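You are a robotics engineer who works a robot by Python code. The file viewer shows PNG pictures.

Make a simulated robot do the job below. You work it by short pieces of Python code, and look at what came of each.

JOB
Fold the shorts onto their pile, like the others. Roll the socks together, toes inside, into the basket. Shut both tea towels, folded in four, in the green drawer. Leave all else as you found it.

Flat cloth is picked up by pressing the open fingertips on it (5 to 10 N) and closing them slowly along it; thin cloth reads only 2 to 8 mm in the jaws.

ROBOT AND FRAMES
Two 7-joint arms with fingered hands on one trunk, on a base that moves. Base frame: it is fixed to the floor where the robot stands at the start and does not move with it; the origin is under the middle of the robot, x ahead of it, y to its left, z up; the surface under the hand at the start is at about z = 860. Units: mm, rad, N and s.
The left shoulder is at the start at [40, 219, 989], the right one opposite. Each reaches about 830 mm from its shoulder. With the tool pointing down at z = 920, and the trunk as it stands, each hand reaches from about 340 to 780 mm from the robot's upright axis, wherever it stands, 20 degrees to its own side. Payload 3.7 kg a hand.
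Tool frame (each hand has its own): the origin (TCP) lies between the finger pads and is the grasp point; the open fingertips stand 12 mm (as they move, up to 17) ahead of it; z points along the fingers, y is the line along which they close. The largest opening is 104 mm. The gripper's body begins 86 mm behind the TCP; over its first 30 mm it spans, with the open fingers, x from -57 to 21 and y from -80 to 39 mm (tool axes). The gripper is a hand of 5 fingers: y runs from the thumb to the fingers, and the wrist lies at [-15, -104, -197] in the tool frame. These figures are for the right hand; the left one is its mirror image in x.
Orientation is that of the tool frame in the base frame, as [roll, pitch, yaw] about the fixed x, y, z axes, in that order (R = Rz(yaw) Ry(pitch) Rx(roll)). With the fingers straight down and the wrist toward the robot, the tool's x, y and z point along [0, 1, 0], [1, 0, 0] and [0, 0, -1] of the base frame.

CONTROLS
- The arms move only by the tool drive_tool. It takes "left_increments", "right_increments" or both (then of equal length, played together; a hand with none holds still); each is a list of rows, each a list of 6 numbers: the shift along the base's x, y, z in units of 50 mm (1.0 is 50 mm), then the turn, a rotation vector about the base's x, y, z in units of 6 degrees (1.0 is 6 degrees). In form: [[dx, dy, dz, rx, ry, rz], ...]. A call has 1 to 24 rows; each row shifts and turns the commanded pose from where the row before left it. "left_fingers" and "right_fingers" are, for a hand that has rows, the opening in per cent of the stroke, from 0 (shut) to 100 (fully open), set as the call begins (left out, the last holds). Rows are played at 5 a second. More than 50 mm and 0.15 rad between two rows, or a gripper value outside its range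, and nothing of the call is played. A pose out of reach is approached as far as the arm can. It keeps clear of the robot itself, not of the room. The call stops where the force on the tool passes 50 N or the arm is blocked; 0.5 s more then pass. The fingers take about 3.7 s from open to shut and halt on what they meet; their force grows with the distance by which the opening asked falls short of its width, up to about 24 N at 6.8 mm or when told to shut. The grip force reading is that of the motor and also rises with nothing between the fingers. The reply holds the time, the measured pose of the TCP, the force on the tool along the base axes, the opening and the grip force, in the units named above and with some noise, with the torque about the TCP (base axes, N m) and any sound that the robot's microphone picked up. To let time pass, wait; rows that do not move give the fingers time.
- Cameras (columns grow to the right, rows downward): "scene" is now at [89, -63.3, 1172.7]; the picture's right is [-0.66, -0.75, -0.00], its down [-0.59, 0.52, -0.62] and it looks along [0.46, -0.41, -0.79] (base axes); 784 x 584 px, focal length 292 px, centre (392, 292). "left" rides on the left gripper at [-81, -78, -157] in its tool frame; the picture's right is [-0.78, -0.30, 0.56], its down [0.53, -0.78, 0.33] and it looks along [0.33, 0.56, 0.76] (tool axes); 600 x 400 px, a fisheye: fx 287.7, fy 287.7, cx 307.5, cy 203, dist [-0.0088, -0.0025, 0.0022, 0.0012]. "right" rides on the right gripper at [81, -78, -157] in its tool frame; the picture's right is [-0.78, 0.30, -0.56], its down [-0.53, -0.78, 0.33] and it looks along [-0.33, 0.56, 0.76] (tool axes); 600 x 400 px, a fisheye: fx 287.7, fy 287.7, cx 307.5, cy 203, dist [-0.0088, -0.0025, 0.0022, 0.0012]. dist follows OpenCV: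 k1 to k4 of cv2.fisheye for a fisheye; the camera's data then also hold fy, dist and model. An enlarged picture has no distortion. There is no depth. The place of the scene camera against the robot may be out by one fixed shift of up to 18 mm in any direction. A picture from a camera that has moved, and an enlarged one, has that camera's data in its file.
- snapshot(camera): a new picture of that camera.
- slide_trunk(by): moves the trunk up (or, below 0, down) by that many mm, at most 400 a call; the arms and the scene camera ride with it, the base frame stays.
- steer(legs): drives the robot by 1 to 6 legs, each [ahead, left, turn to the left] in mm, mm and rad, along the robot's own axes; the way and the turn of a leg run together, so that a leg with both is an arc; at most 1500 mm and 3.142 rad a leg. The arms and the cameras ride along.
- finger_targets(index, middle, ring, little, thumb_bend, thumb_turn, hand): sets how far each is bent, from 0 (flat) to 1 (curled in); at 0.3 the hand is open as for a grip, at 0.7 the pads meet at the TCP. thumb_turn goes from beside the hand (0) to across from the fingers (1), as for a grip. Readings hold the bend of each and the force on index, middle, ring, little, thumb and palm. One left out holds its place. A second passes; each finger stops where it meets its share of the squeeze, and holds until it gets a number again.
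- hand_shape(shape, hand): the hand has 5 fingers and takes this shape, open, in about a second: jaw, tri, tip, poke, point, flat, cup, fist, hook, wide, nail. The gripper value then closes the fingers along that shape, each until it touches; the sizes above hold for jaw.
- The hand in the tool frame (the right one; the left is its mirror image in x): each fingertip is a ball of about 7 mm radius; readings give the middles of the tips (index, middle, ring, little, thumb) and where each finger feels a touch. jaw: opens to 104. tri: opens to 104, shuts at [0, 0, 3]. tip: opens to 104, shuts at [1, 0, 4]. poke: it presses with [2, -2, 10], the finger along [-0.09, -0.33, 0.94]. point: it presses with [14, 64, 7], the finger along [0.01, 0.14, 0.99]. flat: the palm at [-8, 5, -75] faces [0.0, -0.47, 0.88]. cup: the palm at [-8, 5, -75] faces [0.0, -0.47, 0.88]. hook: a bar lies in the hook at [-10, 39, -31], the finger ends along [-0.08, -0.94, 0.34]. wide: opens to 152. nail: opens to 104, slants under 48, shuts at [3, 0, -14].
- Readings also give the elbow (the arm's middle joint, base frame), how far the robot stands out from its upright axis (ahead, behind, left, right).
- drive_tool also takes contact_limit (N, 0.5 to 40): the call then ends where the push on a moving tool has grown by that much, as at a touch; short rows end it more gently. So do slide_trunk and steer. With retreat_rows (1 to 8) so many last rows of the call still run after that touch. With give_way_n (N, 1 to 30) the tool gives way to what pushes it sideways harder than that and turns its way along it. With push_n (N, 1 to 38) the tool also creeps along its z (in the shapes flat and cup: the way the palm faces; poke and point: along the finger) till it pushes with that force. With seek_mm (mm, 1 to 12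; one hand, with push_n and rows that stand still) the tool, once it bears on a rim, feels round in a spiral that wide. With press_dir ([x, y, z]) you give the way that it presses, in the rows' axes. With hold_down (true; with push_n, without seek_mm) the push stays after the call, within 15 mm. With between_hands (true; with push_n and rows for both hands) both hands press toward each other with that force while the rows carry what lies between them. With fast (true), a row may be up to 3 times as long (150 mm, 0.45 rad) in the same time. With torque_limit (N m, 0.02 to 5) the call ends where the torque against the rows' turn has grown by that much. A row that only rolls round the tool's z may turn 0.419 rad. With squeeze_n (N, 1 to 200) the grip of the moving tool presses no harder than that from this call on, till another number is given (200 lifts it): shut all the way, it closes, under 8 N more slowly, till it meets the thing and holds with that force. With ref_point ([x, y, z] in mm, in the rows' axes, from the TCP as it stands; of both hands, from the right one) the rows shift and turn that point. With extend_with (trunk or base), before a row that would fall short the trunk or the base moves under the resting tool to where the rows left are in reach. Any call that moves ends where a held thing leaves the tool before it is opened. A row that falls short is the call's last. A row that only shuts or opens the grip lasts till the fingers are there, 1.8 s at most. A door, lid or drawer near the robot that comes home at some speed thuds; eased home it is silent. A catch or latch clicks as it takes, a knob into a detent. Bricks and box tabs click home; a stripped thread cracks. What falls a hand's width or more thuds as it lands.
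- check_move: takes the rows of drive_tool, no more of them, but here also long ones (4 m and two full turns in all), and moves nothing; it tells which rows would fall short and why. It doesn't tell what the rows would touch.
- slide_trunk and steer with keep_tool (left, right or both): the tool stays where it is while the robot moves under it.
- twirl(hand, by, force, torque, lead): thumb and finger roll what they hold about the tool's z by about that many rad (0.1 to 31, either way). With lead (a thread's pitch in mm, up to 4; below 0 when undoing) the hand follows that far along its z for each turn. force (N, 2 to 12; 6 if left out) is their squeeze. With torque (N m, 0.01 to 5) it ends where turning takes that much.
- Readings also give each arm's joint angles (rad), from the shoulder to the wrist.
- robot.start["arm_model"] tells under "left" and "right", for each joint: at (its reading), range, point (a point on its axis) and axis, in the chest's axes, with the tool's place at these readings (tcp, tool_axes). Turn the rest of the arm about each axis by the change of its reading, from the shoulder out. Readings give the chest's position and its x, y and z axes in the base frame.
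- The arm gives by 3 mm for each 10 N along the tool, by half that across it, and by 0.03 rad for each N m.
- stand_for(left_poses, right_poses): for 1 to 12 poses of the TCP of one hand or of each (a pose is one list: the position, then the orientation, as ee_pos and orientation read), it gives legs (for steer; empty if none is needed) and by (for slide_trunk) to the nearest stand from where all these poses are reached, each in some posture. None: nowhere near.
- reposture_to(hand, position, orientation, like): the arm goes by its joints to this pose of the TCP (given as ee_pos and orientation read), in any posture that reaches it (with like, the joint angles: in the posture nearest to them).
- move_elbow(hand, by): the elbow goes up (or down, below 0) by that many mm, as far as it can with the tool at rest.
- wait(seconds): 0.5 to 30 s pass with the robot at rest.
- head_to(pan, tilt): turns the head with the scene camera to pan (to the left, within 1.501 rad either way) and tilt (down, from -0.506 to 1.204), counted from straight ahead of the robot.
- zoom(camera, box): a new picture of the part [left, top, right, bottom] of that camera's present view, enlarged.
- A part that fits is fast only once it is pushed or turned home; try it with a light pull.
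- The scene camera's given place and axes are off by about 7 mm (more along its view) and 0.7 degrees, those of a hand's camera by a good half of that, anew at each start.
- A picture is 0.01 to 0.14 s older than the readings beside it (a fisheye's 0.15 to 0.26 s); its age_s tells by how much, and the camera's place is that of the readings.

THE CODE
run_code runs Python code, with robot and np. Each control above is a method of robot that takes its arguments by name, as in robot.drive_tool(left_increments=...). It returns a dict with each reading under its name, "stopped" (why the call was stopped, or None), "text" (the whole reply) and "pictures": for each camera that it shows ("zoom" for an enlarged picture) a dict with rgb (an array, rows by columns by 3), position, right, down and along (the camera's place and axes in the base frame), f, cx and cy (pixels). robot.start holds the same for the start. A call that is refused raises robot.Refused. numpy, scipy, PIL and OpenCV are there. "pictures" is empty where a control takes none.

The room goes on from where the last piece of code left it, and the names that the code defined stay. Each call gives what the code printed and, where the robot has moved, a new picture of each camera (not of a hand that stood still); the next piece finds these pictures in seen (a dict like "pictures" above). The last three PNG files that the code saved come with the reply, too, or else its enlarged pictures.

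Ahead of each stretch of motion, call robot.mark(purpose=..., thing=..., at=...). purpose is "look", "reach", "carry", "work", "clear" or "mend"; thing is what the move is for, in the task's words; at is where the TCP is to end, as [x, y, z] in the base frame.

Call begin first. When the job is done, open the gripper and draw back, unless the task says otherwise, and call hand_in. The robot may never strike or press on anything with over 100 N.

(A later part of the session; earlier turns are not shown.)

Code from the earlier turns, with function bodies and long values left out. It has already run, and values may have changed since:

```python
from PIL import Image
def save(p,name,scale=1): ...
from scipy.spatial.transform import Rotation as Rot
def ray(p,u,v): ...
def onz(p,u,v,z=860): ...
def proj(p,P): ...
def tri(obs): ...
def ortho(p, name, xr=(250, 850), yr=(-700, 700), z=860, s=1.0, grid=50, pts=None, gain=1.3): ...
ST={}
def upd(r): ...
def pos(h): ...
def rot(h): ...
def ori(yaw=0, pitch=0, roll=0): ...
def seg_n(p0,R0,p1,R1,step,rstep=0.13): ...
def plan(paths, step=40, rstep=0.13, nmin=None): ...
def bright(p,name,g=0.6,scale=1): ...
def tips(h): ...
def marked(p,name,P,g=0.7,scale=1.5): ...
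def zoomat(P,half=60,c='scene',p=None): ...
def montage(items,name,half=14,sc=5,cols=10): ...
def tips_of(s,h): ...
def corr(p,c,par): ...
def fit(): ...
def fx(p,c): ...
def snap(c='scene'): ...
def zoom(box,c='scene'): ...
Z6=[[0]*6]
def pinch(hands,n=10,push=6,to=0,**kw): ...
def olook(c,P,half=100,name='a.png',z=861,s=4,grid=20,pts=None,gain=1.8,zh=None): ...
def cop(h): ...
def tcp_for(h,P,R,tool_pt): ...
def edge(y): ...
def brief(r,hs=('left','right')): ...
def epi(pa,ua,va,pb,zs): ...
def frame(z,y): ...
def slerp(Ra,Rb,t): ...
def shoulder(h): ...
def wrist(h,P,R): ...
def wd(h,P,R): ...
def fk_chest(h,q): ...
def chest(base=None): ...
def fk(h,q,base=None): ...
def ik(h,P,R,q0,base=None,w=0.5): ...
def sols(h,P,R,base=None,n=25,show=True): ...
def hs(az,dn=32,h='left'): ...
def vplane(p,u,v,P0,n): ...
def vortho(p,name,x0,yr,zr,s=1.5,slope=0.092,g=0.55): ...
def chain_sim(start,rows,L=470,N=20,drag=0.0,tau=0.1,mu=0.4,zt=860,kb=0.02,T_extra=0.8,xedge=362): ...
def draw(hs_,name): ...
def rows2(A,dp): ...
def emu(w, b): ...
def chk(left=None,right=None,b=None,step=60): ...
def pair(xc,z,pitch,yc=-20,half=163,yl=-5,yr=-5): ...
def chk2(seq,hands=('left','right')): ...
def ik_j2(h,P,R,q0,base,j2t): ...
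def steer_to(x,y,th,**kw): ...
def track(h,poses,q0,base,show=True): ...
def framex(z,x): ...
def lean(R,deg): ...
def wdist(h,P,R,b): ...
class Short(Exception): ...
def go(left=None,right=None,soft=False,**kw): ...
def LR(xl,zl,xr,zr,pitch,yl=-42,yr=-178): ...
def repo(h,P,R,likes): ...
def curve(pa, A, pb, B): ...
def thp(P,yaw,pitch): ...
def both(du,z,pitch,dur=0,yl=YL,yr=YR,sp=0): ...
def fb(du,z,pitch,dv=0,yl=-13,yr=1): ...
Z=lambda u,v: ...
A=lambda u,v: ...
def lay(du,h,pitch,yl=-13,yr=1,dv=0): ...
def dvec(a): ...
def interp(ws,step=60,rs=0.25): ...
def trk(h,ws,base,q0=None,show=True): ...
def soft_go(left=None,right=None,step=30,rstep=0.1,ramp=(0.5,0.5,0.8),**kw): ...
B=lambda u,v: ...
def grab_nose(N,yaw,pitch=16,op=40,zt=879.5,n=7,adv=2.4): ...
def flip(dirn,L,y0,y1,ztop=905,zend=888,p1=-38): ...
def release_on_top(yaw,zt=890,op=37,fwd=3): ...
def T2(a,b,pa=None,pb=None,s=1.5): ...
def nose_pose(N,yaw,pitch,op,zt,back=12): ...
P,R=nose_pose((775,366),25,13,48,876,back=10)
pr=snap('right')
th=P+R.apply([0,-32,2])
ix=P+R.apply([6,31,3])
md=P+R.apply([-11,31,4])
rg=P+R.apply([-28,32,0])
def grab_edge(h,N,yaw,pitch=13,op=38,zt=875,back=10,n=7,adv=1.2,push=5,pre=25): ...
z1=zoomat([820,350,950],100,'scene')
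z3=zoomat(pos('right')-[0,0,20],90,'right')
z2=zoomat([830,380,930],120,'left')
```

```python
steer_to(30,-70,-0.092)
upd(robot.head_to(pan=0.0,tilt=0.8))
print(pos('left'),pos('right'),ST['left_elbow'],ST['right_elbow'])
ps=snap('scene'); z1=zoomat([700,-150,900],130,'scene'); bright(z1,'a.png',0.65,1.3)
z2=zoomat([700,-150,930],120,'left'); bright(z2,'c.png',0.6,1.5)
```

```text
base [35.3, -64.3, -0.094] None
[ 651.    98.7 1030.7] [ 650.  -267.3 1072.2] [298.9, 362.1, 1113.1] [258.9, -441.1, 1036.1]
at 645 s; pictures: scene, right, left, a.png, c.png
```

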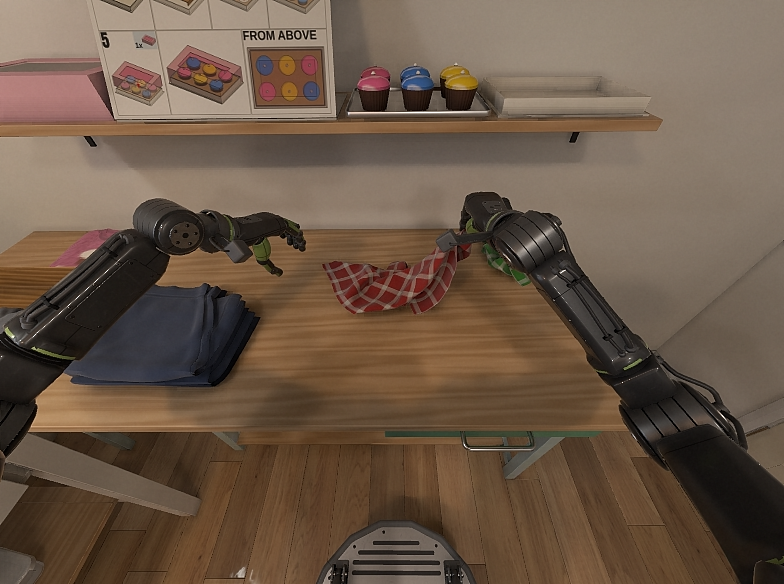

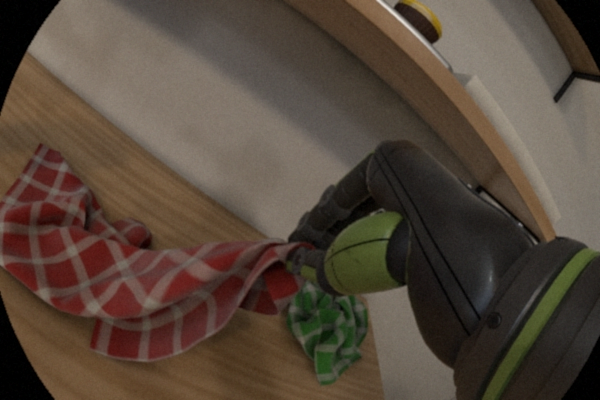

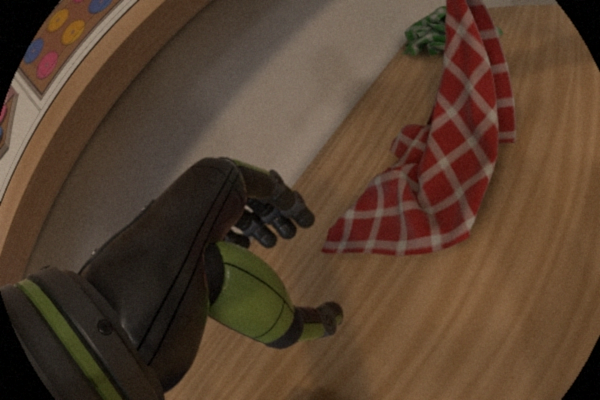

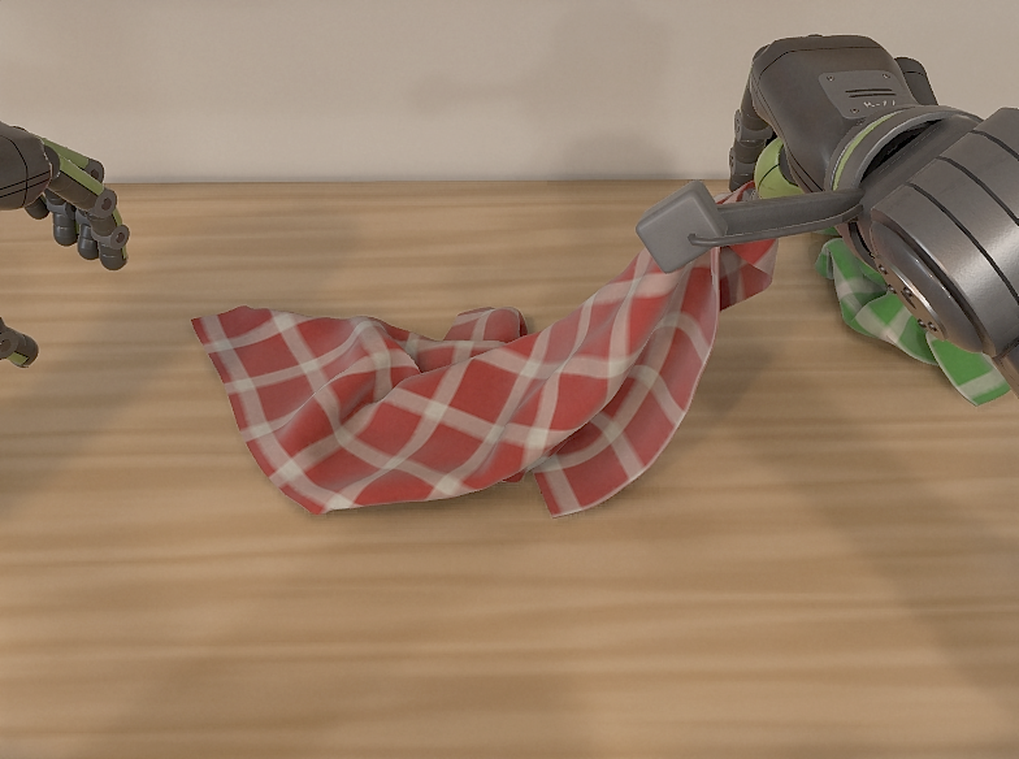

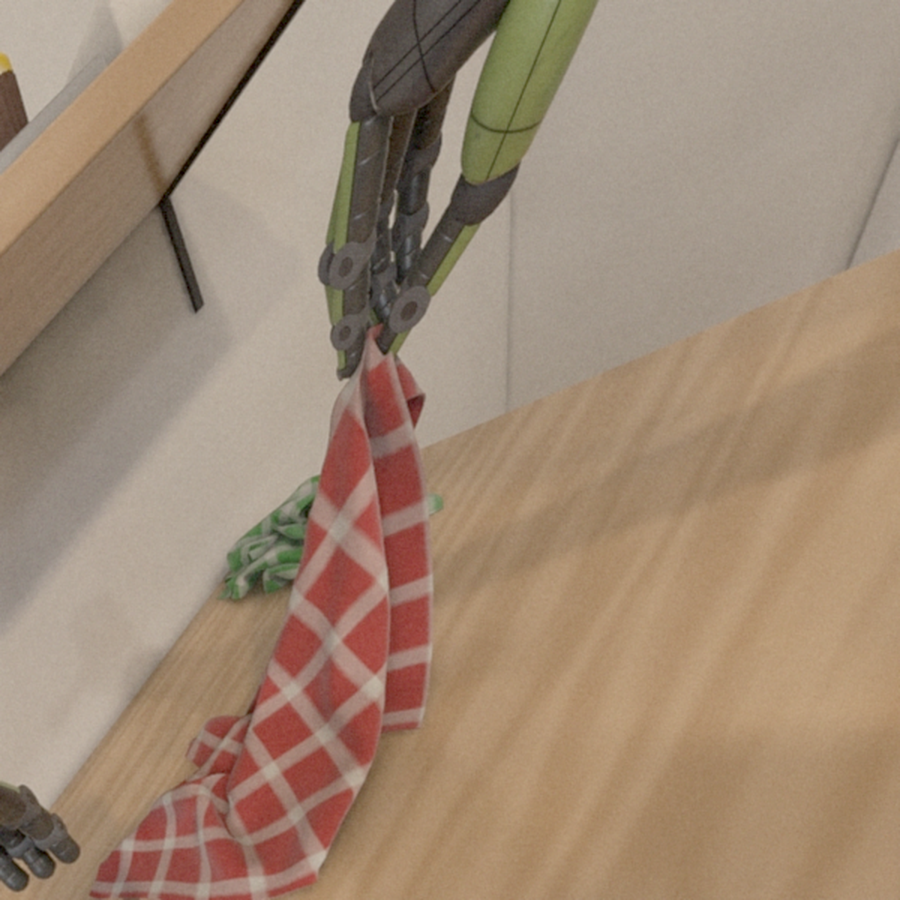

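```python
zA=zoomat([640,-170,865],45,'scene'); bright(zA,'b.png',0.65,1.2)
ortho([ps,z1,zA],'a.png',xr=(560,900),yr=(-320,120),z=861,s=2.5,grid=20,gain=1.6)
pr=snap('right'); z3=zoomat([640,-170,865],80,'right'); bright(z3,'c.png',0.6,1.5)
```

```text
at 645 s; pictures: b.png, a.png, c.png
```

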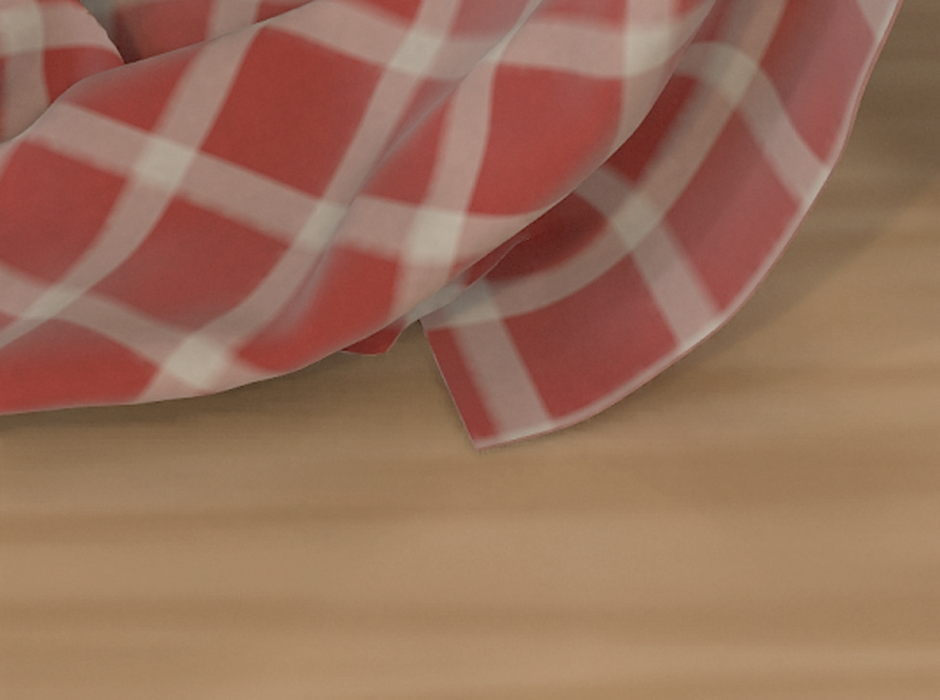

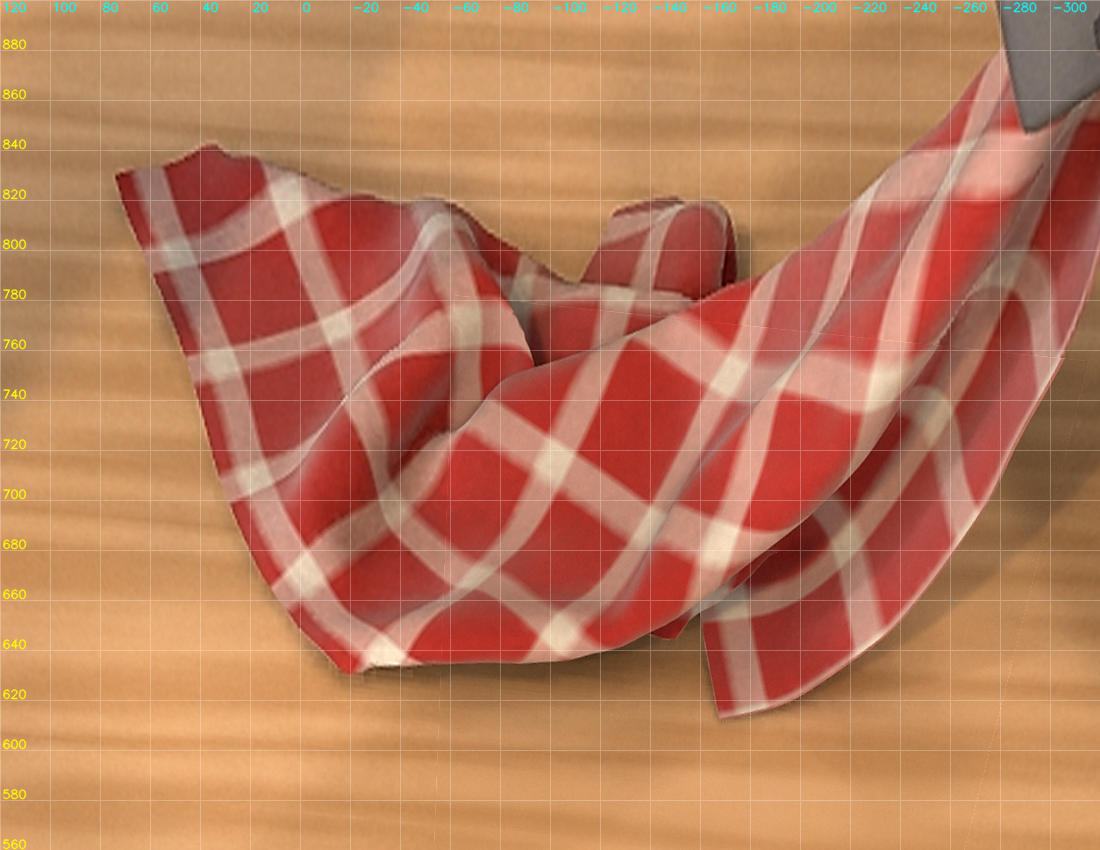

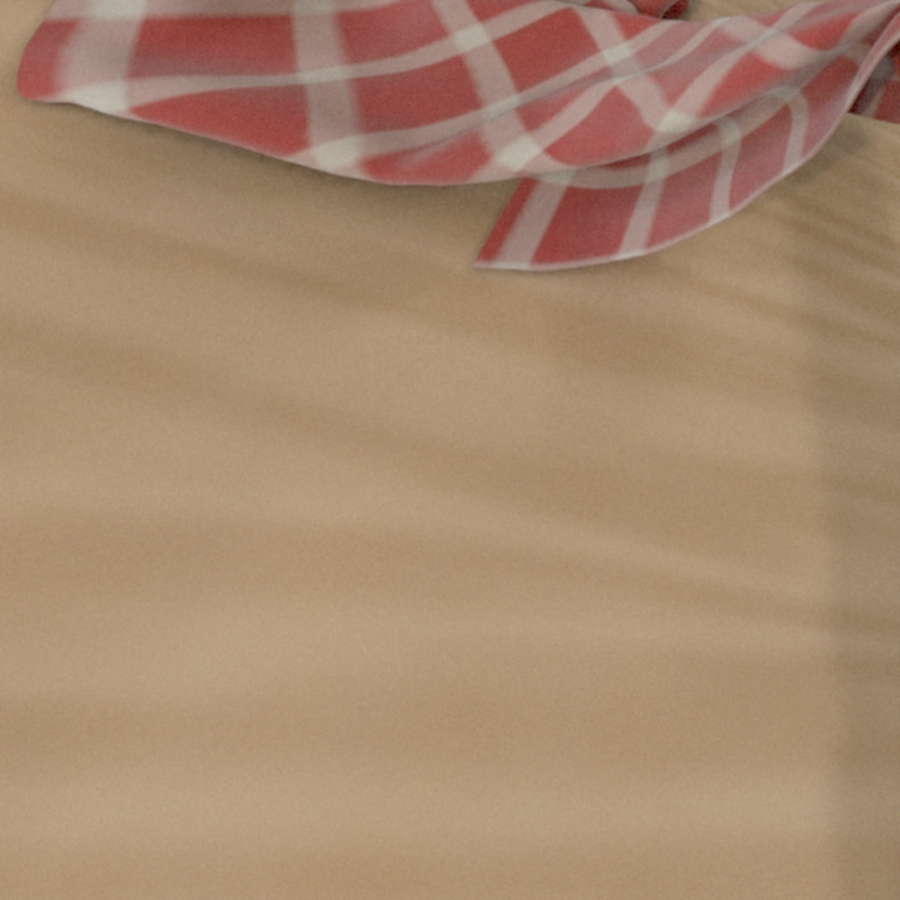

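```python
robot.mark(purpose='work',thing='red tea towel',at=[610,-240,1190])
b=tuple(ST['robot x, y, heading'])+(ST['chest position'][2],)
trk('right',[(pos('right'),rot('right')),((610,-240,1190),ori(8,52))],b)
soft_go(right=((610,-240,1190),ori(8,52)),step=20,rstep=0.08)
ps=snap('scene'); z1=zoomat([620,-200,980],110,'scene'); bright(z1,'a.png',0.65,1.3)
z2=zoomat([620,-200,980],100,'left'); bright(z2,'c.png',0.6,1.5)
```

```text
r [ 650. -267. 1072.] [ 0.88  0.54 -0.73  1.83  0.23 -1.17  0.76] err 0 marg 0.68 elb [ 263. -457. 1053.]
r [ 610 -240 1190] [ 0.93  0.68 -0.74  2.1   0.14 -1.02  0.89] err 0 marg 0.42 elb [ 250. -493. 1080.]
t 646.8 stopped: None
  right [610.3, -240.8, 1190.6] y [0.61 0.08 0.79] z [ 0.78  0.11 -0.62] F [0.0, 0.2, -0.2] w 0.0 gf 23.8 ff [0.0, 0.1, 0.0, 0.1, 0.1, 0.0] elb [249.1, -456.1, 1037.9]
  >> stops so far: 4, the hardest at 55 N
at 648 s; pictures: scene, right, a.png, c.png
```

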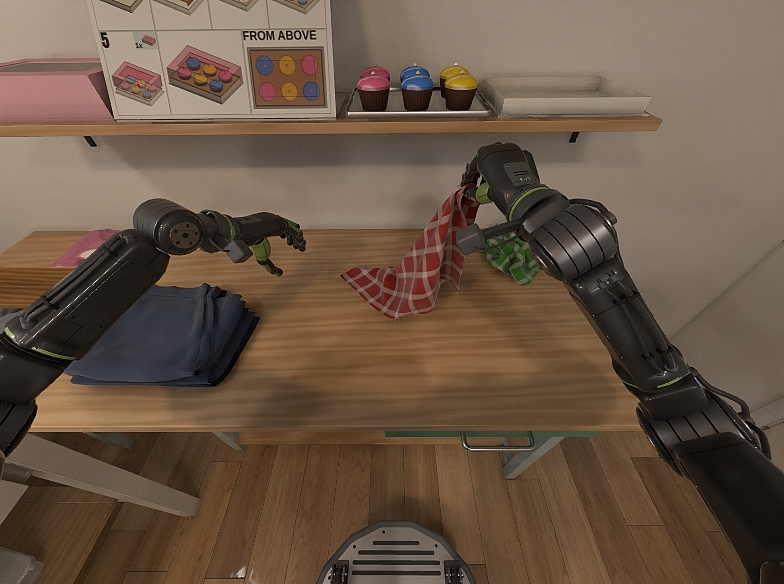

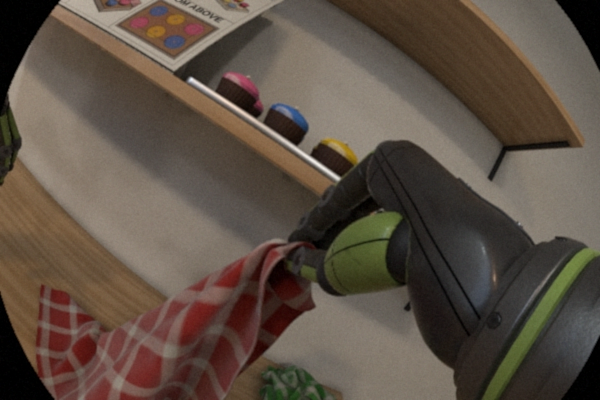

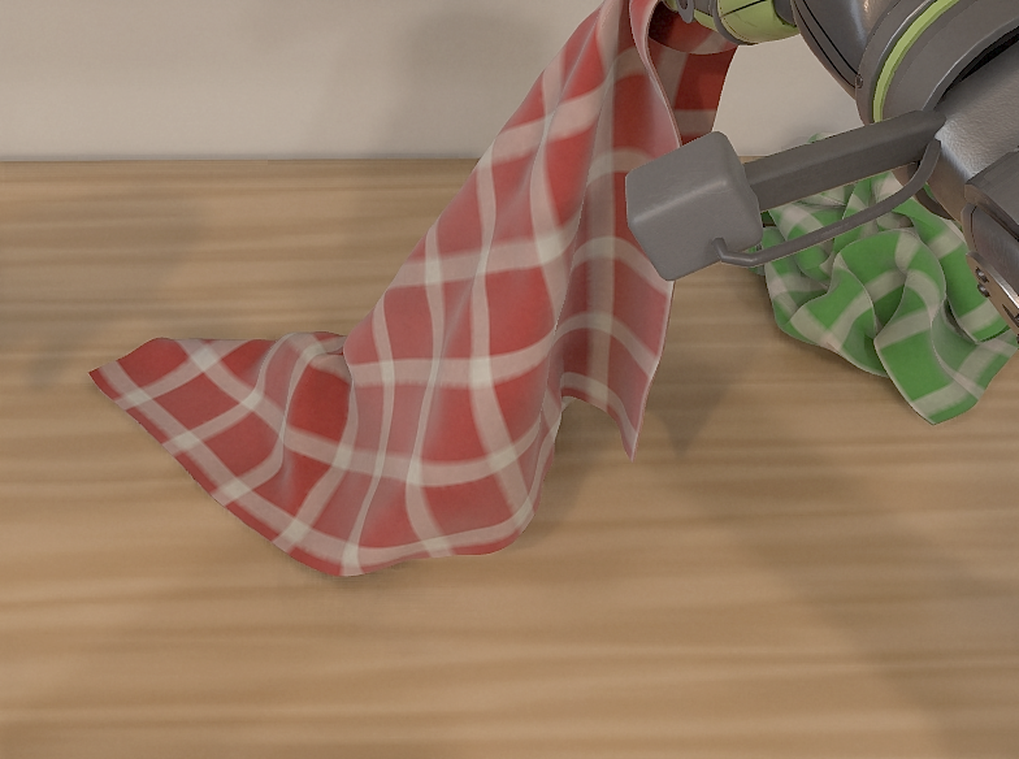

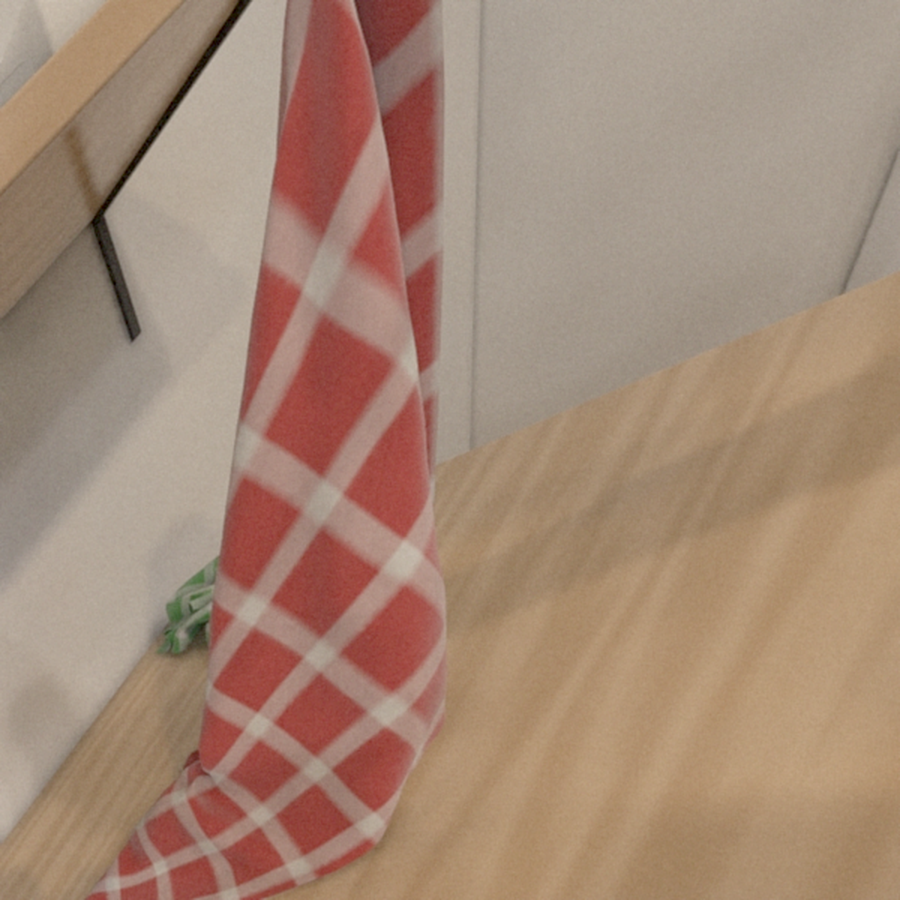

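```python
for z in (925,940,955):
    print(z,[onz(z1,u/1.3,v/1.3,z).round() for u,v in [(632,460),(610,415),(590,402),(565,397)]])
print([onz(z1,u/1.3,v/1.3,z).round() for u,v,z in [(535,510,870),(550,470,880),(500,550,862)]])
A=np.array([590,-228,938])
for az,dn in [(0,35),(-15,35),(-30,35),(-15,50),(-30,50)]:
    R=hs(az,dn); zt=R.apply([0,0,1])
    Pp=A+[0,0,20]-70*zt; Pg=A+[0,0,15]+20*zt
    print(az,dn,wd('left',Pg,R))
    trk('left',[(pos('left'),rot('left')),(Pp,R),(Pg,R)],b)
```

```text
925 [array([ 613., -266.,  925.]), array([ 646., -262.,  925.]), array([ 657., -254.,  925.]), array([ 662., -242.,  925.])]
940 [array([ 599., -260.,  940.]), array([ 631., -257.,  940.]), array([ 641., -249.,  940.]), array([ 646., -237.,  940.])]
955 [array([ 586., -254.,  955.]), array([ 616., -251.,  955.]), array([ 626., -244.,  955.]), array([ 631., -232.,  955.])]
[array([ 632., -226.,  870.]), array([ 652., -237.,  880.]), array([ 613., -204.,  862.])]
0 35 616
l [ 651.   99. 1031.] [ 1.02  0.88 -0.86  1.65  1.18 -0.93  0.07] err 0 marg 0.86 elb [ 305.  369. 1117.]
l [ 533. -228.  998.] [ 0.77 -0.4  -1.13  1.21 -0.62 -2.01  2.72] err 54 marg 0.0 elb [ 286.   -7. 1020.]
l [ 606. -228.  942.] [ 1.04 -0.4  -1.39  0.83 -0.06 -1.85  3.  ] err 44 marg 0.0 elb [ 329.  -13. 1079.]
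-15 35 570
l [ 651.   99. 1031.] [ 1.02  0.88 -0.86  1.65  1.18 -0.93  0.07] err 0 marg 0.86 elb [ 305.  369. 1117.]
l [ 535. -213.  998.] [ 0.66 -0.4  -1.04  1.34 -0.77 -1.94  2.47] err 0 marg 0.0 elb [ 266.   -5. 1001.]
l [ 606. -232.  942.] [ 0.99 -0.4  -1.35  0.85 -0.2  -1.74  2.87] err 0 marg 0.0 elb [ 321.  -12. 1066.]
-30 35 529
l [ 651.   99. 1031.] [ 1.02  0.88 -0.86  1.65  1.18 -0.93  0.07] err 0 marg 0.86 elb [ 305.  369. 1117.]
l [ 540. -199.  998.] [ 0.53 -0.26 -0.96  1.62 -0.76 -1.72  2.21] err 0 marg 0.14 elb [248.  39. 964.]
l [ 604. -236.  942.] [ 0.73 -0.28 -1.06  1.17 -0.56 -1.54  2.51] err 0 marg 0.12 elb [ 293.   27. 1003.]
-15 50 582
l [ 651.   99. 1031.] [ 1.02  0.88 -0.86  1.65  1.18 -0.93  0.07] err 0 marg 0.86 elb [ 305.  369. 1117.]
l [ 547. -216. 1012.] [ 0.82 -0.4  -0.97  1.29 -0.51 -2.01  2.32] err 24 marg 0.0 elb [ 298.   -7. 1032.]
l [ 602. -231.  938.] [ 1.22 -0.4  -1.57  0.8   0.38 -1.75  2.83] err 6 marg 0.0 elb [ 348.  -15. 1122.]
-30 50 544
l [ 651.   99. 1031.] [ 1.02  0.88 -0.86  1.65  1.18 -0.93  0.07] err 0 marg 0.86 elb [ 305.  369. 1117.]
l [ 551. -206. 1012.] [ 0.78 -0.31 -0.95  1.48 -0.46 -1.95  2.11] err 0 marg 0.06 elb [ 302.   21. 1016.]
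l [ 601. -234.  938.] [ 0.93 -0.3  -1.16  1.07 -0.18 -1.69  2.42] err 0 marg 0.1 elb [ 328.   18. 1048.]
at 648 s; pictures: none, as the robot has not moved
```

```python
A=np.array([600,-259,940])
for b_ in [(45,-185,-0.13,b[3]),(60,-200,-0.2,b[3])]:
  for az,dn,rl in [(-15,25,0),(-15,28,15)]:
    R=hs(az,dn); R=Rot.from_rotvec(R.apply([0,0,1])*np.radians(rl))*R; zt=R.apply([0,0,1])
    Pp=A+[0,0,15]-75*zt; Pg=A+[0,0,15]+20*zt
    print(b_,az,dn,rl,R.as_matrix().T.round(2).tolist())
    w0=emu((pos('left'),rot('left')),b)  # same
    Rz_=Rot.from_euler('z',b_[2]-b[2]); w0=(Rz_.apply(pos('left')-[b[0],b[1],0])+[b_[0],b_[1],0],Rz_*rot('left'))
    trk('left',[w0,((540,-130,1010),ori(-35,45,-30)),(Pp,R),(Pg,R)],b_)
```

```text
(45, -185, -0.13, 1218.4) -15 25 0 [[-0.41, 0.11, -0.91], [0.26, 0.97, 0.0], [0.88, -0.23, -0.42]]
l [ 666.  -44. 1031.] [ 1.02  0.88 -0.86  1.65  1.18 -0.93  0.07] err 0 marg 0.86 elb [ 330.  238. 1117.]
l [ 540 -130 1010] [ 0.11  0.69 -0.34  2.17  0.51 -0.48  0.74] err 0 marg 0.34 elb [184. 218. 973.]
l [ 534. -241.  987.] [ 0.26 -0.23 -0.86  1.75 -1.16 -1.66  2.34] err 0 marg 0.18 elb [194. -68. 927.]
l [ 618. -264.  947.] [ 0.5  -0.21 -0.84  1.36 -0.97 -1.56  2.57] err 0 marg 0.19 elb [260. -73. 956.]
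(45, -185, -0.13, 1218.4) -15 28 15 [[-0.37, 0.37, -0.85], [0.37, 0.9, 0.23], [0.85, -0.23, -0.47]]
l [ 666.  -44. 1031.] [ 1.02  0.88 -0.86  1.65  1.18 -0.93  0.07] err 0 marg 0.86 elb [ 330.  238. 1117.]
l [ 540 -130 1010] [ 0.11  0.69 -0.34  2.17  0.51 -0.48  0.74] err 0 marg 0.34 elb [184. 218. 973.]
l [ 536. -242.  990.] [ 0.26 -0.17 -0.89  1.78 -1.2  -1.59  2.13] err 0 marg 0.23 elb [197. -52. 923.]
l [ 617. -264.  946.] [ 0.49 -0.16 -0.89  1.38 -1.02 -1.51  2.38] err 0 marg 0.24 elb [260. -57. 950.]
(60, -200, -0.2, 1218.4) -15 25 0 [[-0.41, 0.11, -0.91], [0.26, 0.97, 0.0], [0.88, -0.23, -0.42]]
l [ 689. -103. 1031.] [ 1.02  0.88 -0.86  1.65  1.18 -0.93  0.07] err 0 marg 0.86 elb [ 374.  202. 1117.]
l [ 540 -130 1010] [-0.1   0.78 -0.18  2.27  0.47 -0.43  0.83] err 0 marg 0.25 elb [185. 226. 990.]
l [ 534. -241.  987.] [ 0.16 -0.19 -0.8   1.89 -1.23 -1.65  2.29] err 0 marg 0.19 elb [190. -77. 916.]
l [ 618. -264.  947.] [ 0.38 -0.16 -0.75  1.53 -1.05 -1.56  2.5 ] err 0 marg 0.23 elb [257. -81. 936.]
(60, -200, -0.2, 1218.4) -15 28 15 [[-0.37, 0.37, -0.85], [0.37, 0.9, 0.23], [0.85, -0.23, -0.47]]
l [ 689. -103. 1031.] [ 1.02  0.88 -0.86  1.65  1.18 -0.93  0.07] err 0 marg 0.86 elb [ 374.  202. 1117.]
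l [ 540 -130 1010] [-0.1   0.78 -0.18  2.27  0.47 -0.43  0.83] err 0 marg 0.25 elb [185. 226. 990.]
l [ 536. -242.  990.] [ 0.16 -0.13 -0.82  1.91 -1.26 -1.57  2.08] err 0 marg 0.18 elb [193. -60. 912.]
l [ 617. -264.  946.] [ 0.37 -0.11 -0.79  1.55 -1.1  -1.5   2.3 ] err 0 marg 0.29 elb [257. -64. 931.]
at 648 s; pictures: none, as the robot has not moved
```

```python
def hsr(az,dn,rl,h='left'):
    R=hs(az,dn,h); return Rot.from_rotvec(R.apply([0,0,1])*np.radians(rl if h=='left' else -rl))*R
b_=(45,-185,-0.13,b[3])
for az,dn,rl in [(-25,35,30),(-25,40,25),(-30,35,20),(-20,40,35)]:
    R=hsr(az,dn,rl); zt=R.apply([0,0,1])
    Pp=A+[0,0,18]-75*zt; Pg=A+[0,0,18]+18*zt
    print(az,dn,rl,R.as_matrix().T.round(2).tolist(),'cam',(Pg+R.apply([-81,-78,-157])).round())
    Rz_=Rot.from_euler('z',b_[2]-b[2]); w0=(Rz_.apply(pos('left')-[b[0],b[1],0])+[b_[0],b_[1],0],Rz_*rot('left'))
    trk('left',[w0,(Pp,R),(Pg,R)],b_)
```

```text
-25 35 30 [[-0.24, 0.66, -0.71], [0.63, 0.66, 0.41], [0.74, -0.35, -0.57]] cam [ 467. -316. 1063.]
l [ 666.  -44. 1031.] [ 1.02  0.88 -0.86  1.65  1.18 -0.93  0.07] err 0 marg 0.86 elb [ 330.  238. 1117.]
l [ 544. -233. 1001.] [ 0.28  0.   -0.86  1.98 -0.95 -1.41  1.74] err 0 marg 0.38 elb [209.   2. 917.]
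l [ 613. -265.  948.] [ 0.45 -0.   -0.9   1.59 -0.89 -1.31  2.  ] err 0 marg 0.4 elb [260.  -6. 939.]
-25 40 25 [[-0.35, 0.63, -0.69], [0.63, 0.71, 0.32], [0.69, -0.32, -0.64]] cam [ 483. -320. 1078.]
l [ 666.  -44. 1031.] [ 1.02  0.88 -0.86  1.65  1.18 -0.93  0.07] err 0 marg 0.86 elb [ 330.  238. 1117.]
l [ 548. -235. 1006.] [ 0.34 -0.06 -0.83  1.97 -0.88 -1.55  1.68] err 0 marg 0.34 elb [225. -21. 925.]
l [ 612. -265.  946.] [ 0.49 -0.04 -0.88  1.59 -0.78 -1.42  1.96] err 0 marg 0.36 elb [269. -19. 946.]
-30 35 20 [[-0.3, 0.57, -0.77], [0.64, 0.72, 0.28], [0.71, -0.41, -0.57]] cam [ 475. -304. 1078.]
l [ 666.  -44. 1031.] [ 1.02  0.88 -0.86  1.65  1.18 -0.93  0.07] err 0 marg 0.86 elb [ 330.  238. 1117.]
l [ 547. -228. 1001.] [ 0.28  0.   -0.81  2.02 -0.85 -1.44  1.79] err 0 marg 0.38 elb [211.   2. 917.]
l [ 613. -266.  948.] [ 0.45 -0.01 -0.87  1.62 -0.79 -1.32  2.05] err 0 marg 0.4 elb [260.  -8. 939.]
-20 40 35 [[-0.3, 0.72, -0.63], [0.63, 0.64, 0.44], [0.72, -0.26, -0.64]] cam [ 475. -331. 1064.]
l [ 666.  -44. 1031.] [ 1.02  0.88 -0.86  1.65  1.18 -0.93  0.07] err 0 marg 0.86 elb [ 330.  238. 1117.]
l [ 546. -239. 1006.] [ 0.33 -0.06 -0.87  1.94 -0.96 -1.52  1.62] err 0 marg 0.34 elb [223. -20. 924.]
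l [ 613. -264.  946.] [ 0.49 -0.03 -0.91  1.57 -0.86 -1.4   1.9 ] err 0 marg 0.36 elb [268. -17. 945.]
at 648 s; pictures: none, as the robot has not moved
```

```python
robot.mark(purpose='reach',thing='red tea towel',at=[612,-264,950])
steer_to(45,-185,-0.13,keep_tool='right')
print(pos('left'),pos('right'),ST['right_elbow'])
RA=hsr(-25,38,25); zt=RA.apply([0,0,1]); Pp=A+[0,0,18]-80*zt
go(left=[((575,-110,1020),Rot.from_rotvec((RA*rot('left').inv()).as_rotvec()*0.55)*rot('left')),(Pp,RA)],step=30,rstep=0.12,lf=48)
ps=snap('scene'); z1=zoomat([600,-250,950],60,'scene'); bright(z1,'a.png',0.65,1.3)
pl=snap('left'); z2=zoomat([600,-255,960],90,'left'); bright(z2,'c.png',0.6,1.5)
```

```text
base [39.4, -185.7, -0.134] None
[ 665.7  -44.5 1030.3] [ 610.  -240.2 1189.8] [297.1, -483.1, 1033.1]
t 654.1 stopped: None
  left [541.6, -234.9, 1007.0] y [0.62 0.71 0.33] z [ 0.71 -0.33 -0.62] F [0.5, -0.6, 1.4] w 49.5 gf 0.1 ff [0.0, 0.0, 0.1, 0.1, 0.1, 0.0] elb [237.0, -3.0, 931.0]
  >> stops so far: 4, the hardest at 55 N
at 654 s; pictures: scene, left, a.png, c.png
```

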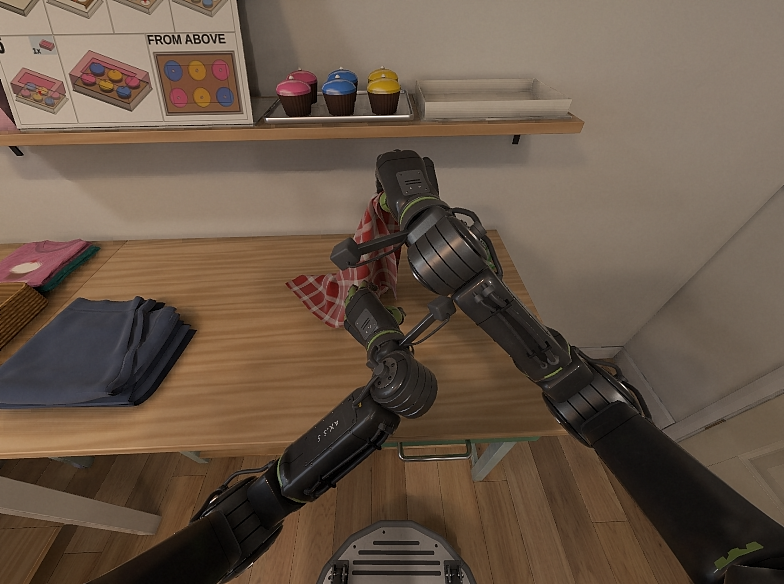

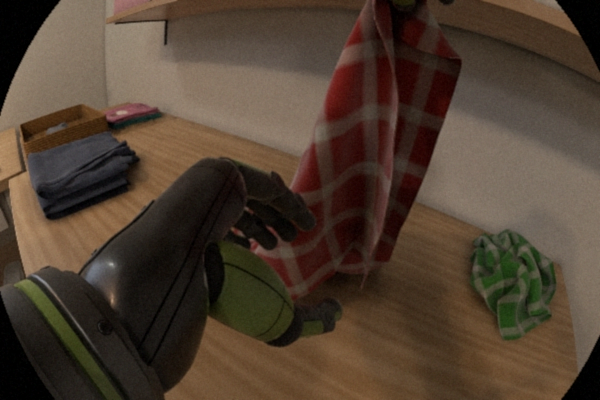

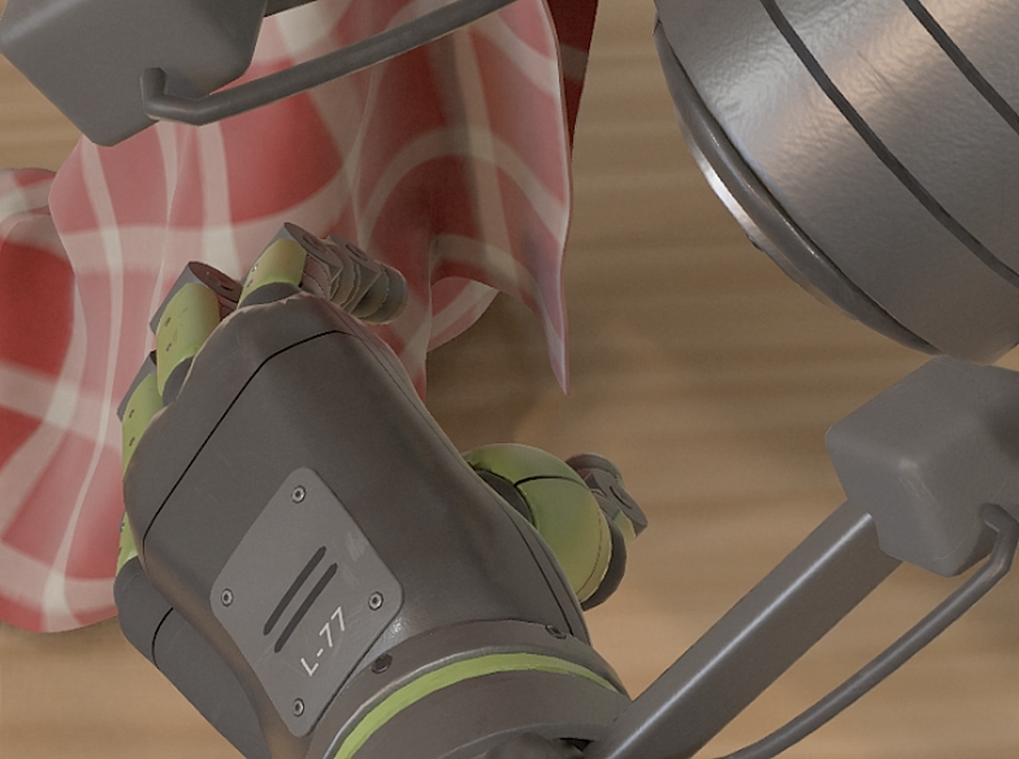

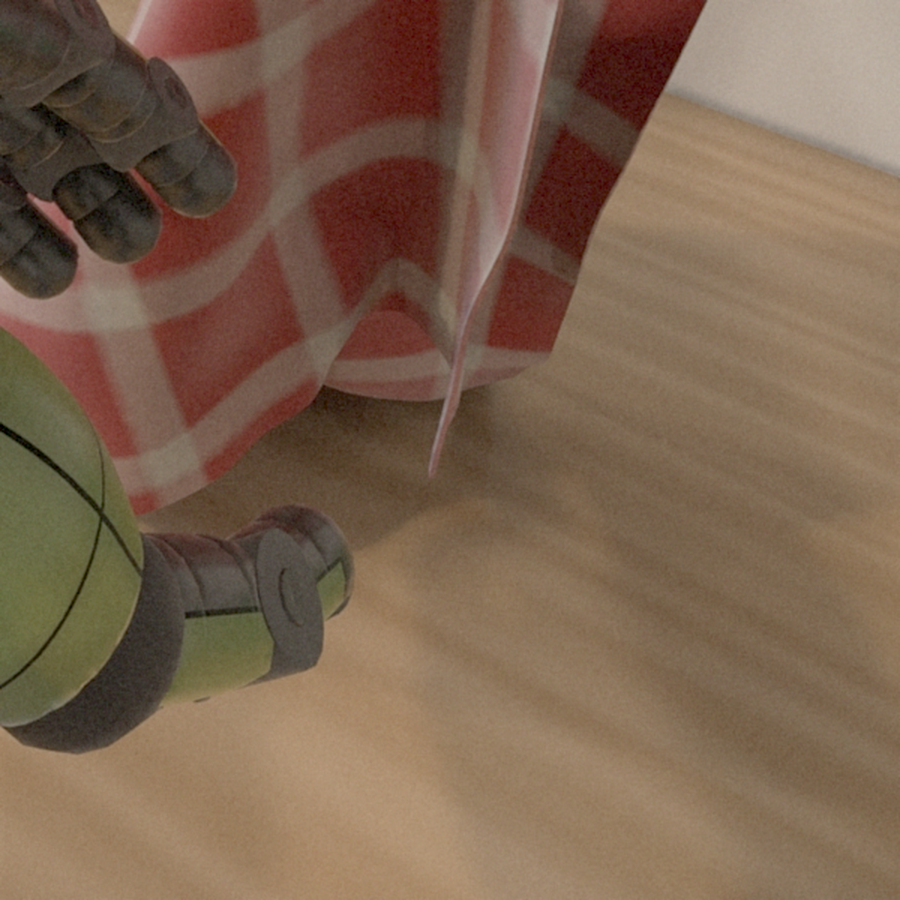

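```python
Atip=tri([(z1,567/1.3,394/1.3),(z2,432/1.5,477/1.5)]); print(Atip)
print(tri([(z1,437/1.3,280/1.3),(z2,392/1.5,310/1.5)]))
print(tri([(z1,563/1.3,235/1.3),(z2,505/1.5,240/1.5)]))
print(tips('left').round())
import time
ims=[]
for i in range(3):
    zz=zoomat([600,-255,960],45,'left'); ims.append((255*(zz['rgb']/255.)**0.5).astype(np.uint8)[::2,::2]); time.sleep(0.2)
Image.fromarray(np.hstack(ims)).save('a.png')
```

```text
(array([ 606.5, -265.9,  933.8]), array([0.8, 0.8]))
(array([ 663.6, -236.9,  924.8]), array([0.4, 0.4]))
(array([ 598.8, -265. , 1003.5]), array([2.3, 2.3]))
[[ 567. -217. 1019.]
 [ 560. -207. 1007.]
 [ 553. -195.  999.]
 [ 541. -180.  996.]
 [ 523. -259.  995.]]
at 654 s; pictures: a.png
```

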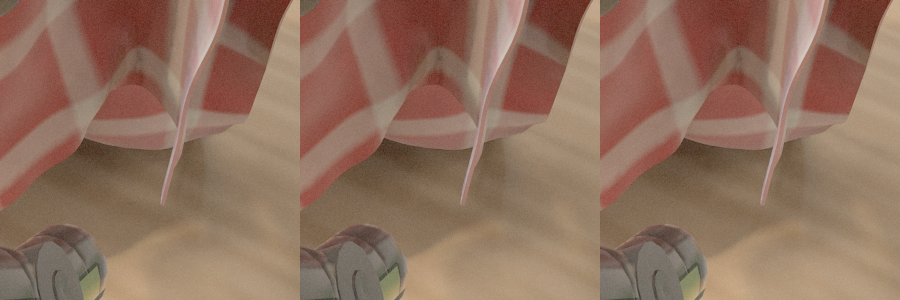

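```python
RA=hsr(-17,36,25); zt=RA.apply([0,0,1]); G=np.array([624,-264,954]); Pg=G-3*zt
b=tuple(ST['robot x, y, heading'])+(ST['chest position'][2],)
W=[(Pg-48*zt+[0,-3,0],RA),(Pg,RA)]
trk('left',[(pos('left'),rot('left'))]+W,b)
go(left=W,step=12,rstep=0.1,lf=42)
z1=zoomat([615,-260,950],45,'scene'); bright(z1,'a.png',0.65,1.3)
z2=zoomat(pos('left'),70,'left'); bright(z2,'c.png',0.55,1.5)
```

```text
l [ 542. -235. 1007.] [ 0.33 -0.05 -0.84  1.97 -0.9  -1.54  1.72] err 0 marg 0.35 elb [218. -17. 924.]
l [ 585. -255.  984.] [ 0.44 -0.11 -0.87  1.66 -0.97 -1.55  1.95] err 0 marg 0.29 elb [247. -43. 942.]
l [ 622. -263.  956.] [ 0.54 -0.1  -0.89  1.46 -0.9  -1.48  2.09] err 0 marg 0.3 elb [272. -42. 956.]
t 656.5 stopped: None
  left [622.4, -262.8, 955.5] y [0.51 0.79 0.35] z [ 0.77 -0.24 -0.59] F [0.6, -0.6, 1.1] w 44.2 gf 0.0 ff [0.0, 0.0, 0.0, 0.0, 0.0, 0.0] elb [293.8, -24.8, 967.1]
  >> stops so far: 4, the hardest at 55 N
at 657 s; pictures: scene, left, a.png, c.png
```

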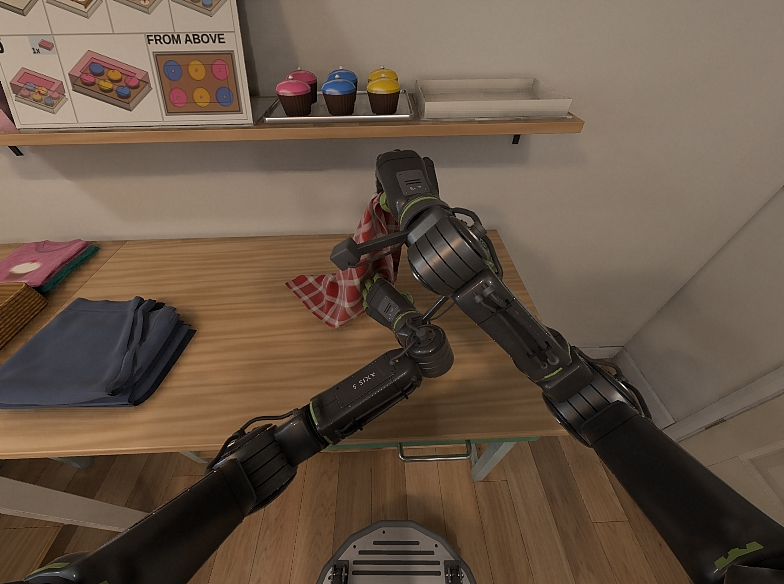

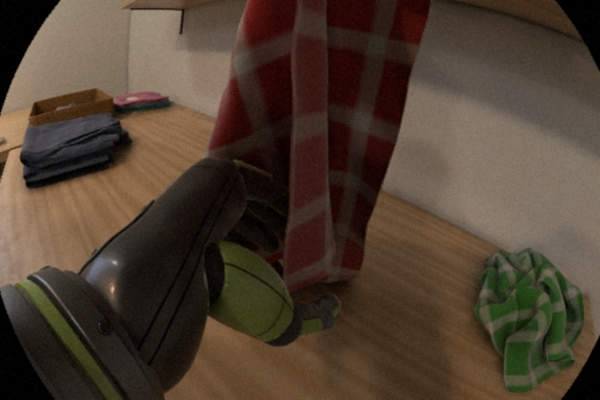

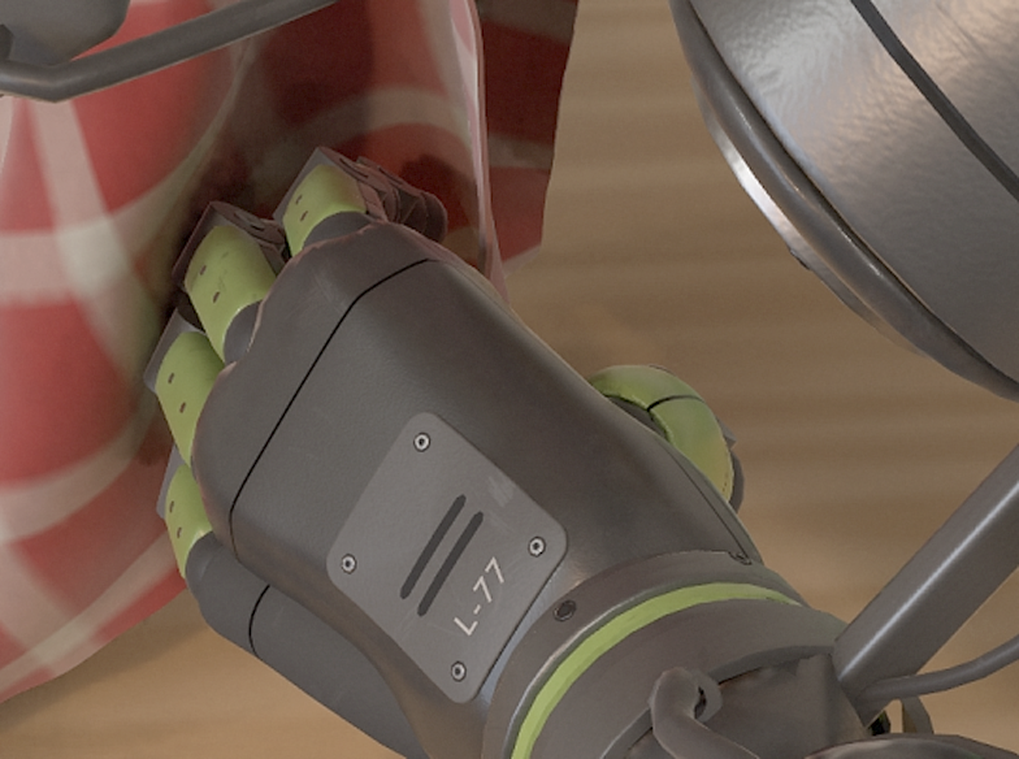

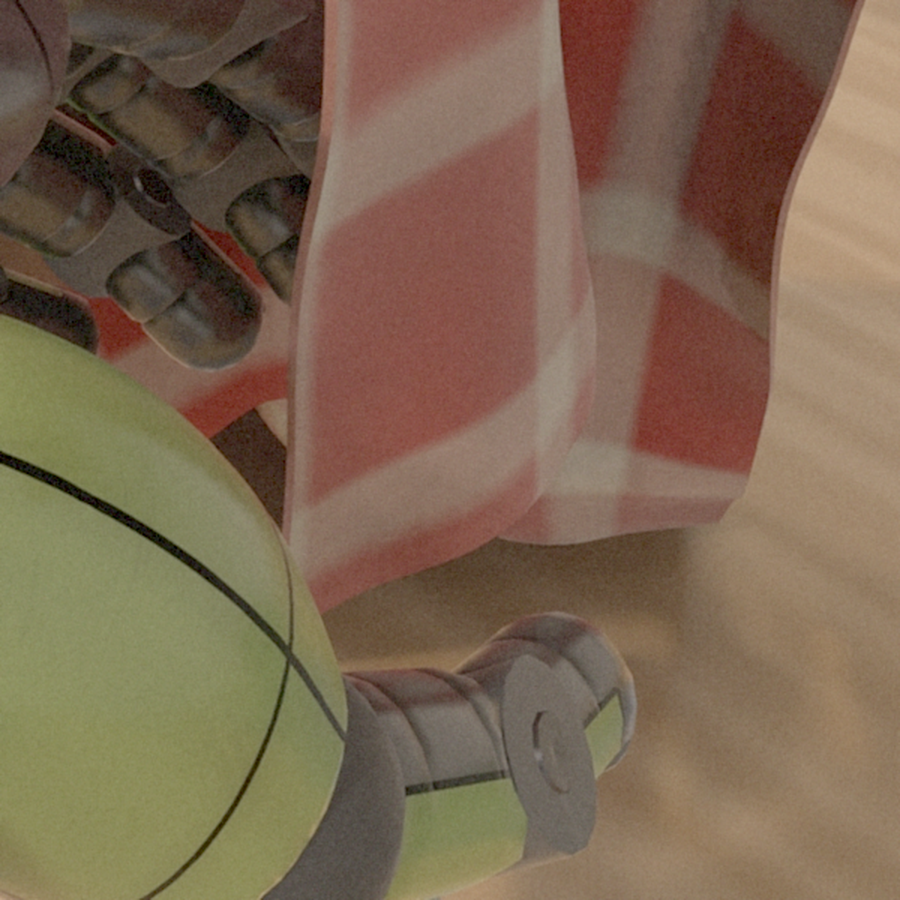

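```python
pinch(['left'],n=9,push=0)
print(ST['left_fingertips'])
z2=zoomat(pos('left'),70,'left'); bright(z2,'c.png',0.55,1.5)
```

```text
t 661.4 stopped: None
  left [622.0, -262.8, 955.9] y [0.51 0.79 0.35] z [ 0.77 -0.24 -0.59] F [0.5, -0.7, 1.2] w 0.0 gf 23.6 ff [0.0, 0.0, 0.0, 0.0, 0.0, 0.1] elb [293.8, -24.8, 967.1]
  >> left_mean force: [0.57, -0.74, 1.18]
  >> right_mean force: [0.0, 0.22, 0.07]
  >> stops so far: 4, the hardest at 55 N
[[-6.7, 2.2, 4.2], [9.7, 1.0, 3.6], [26.3, -0.7, 1.6], [42.8, 2.5, -12.3], [0.1, -5.5, 2.4]]
at 661 s; pictures: scene, left, c.png
```

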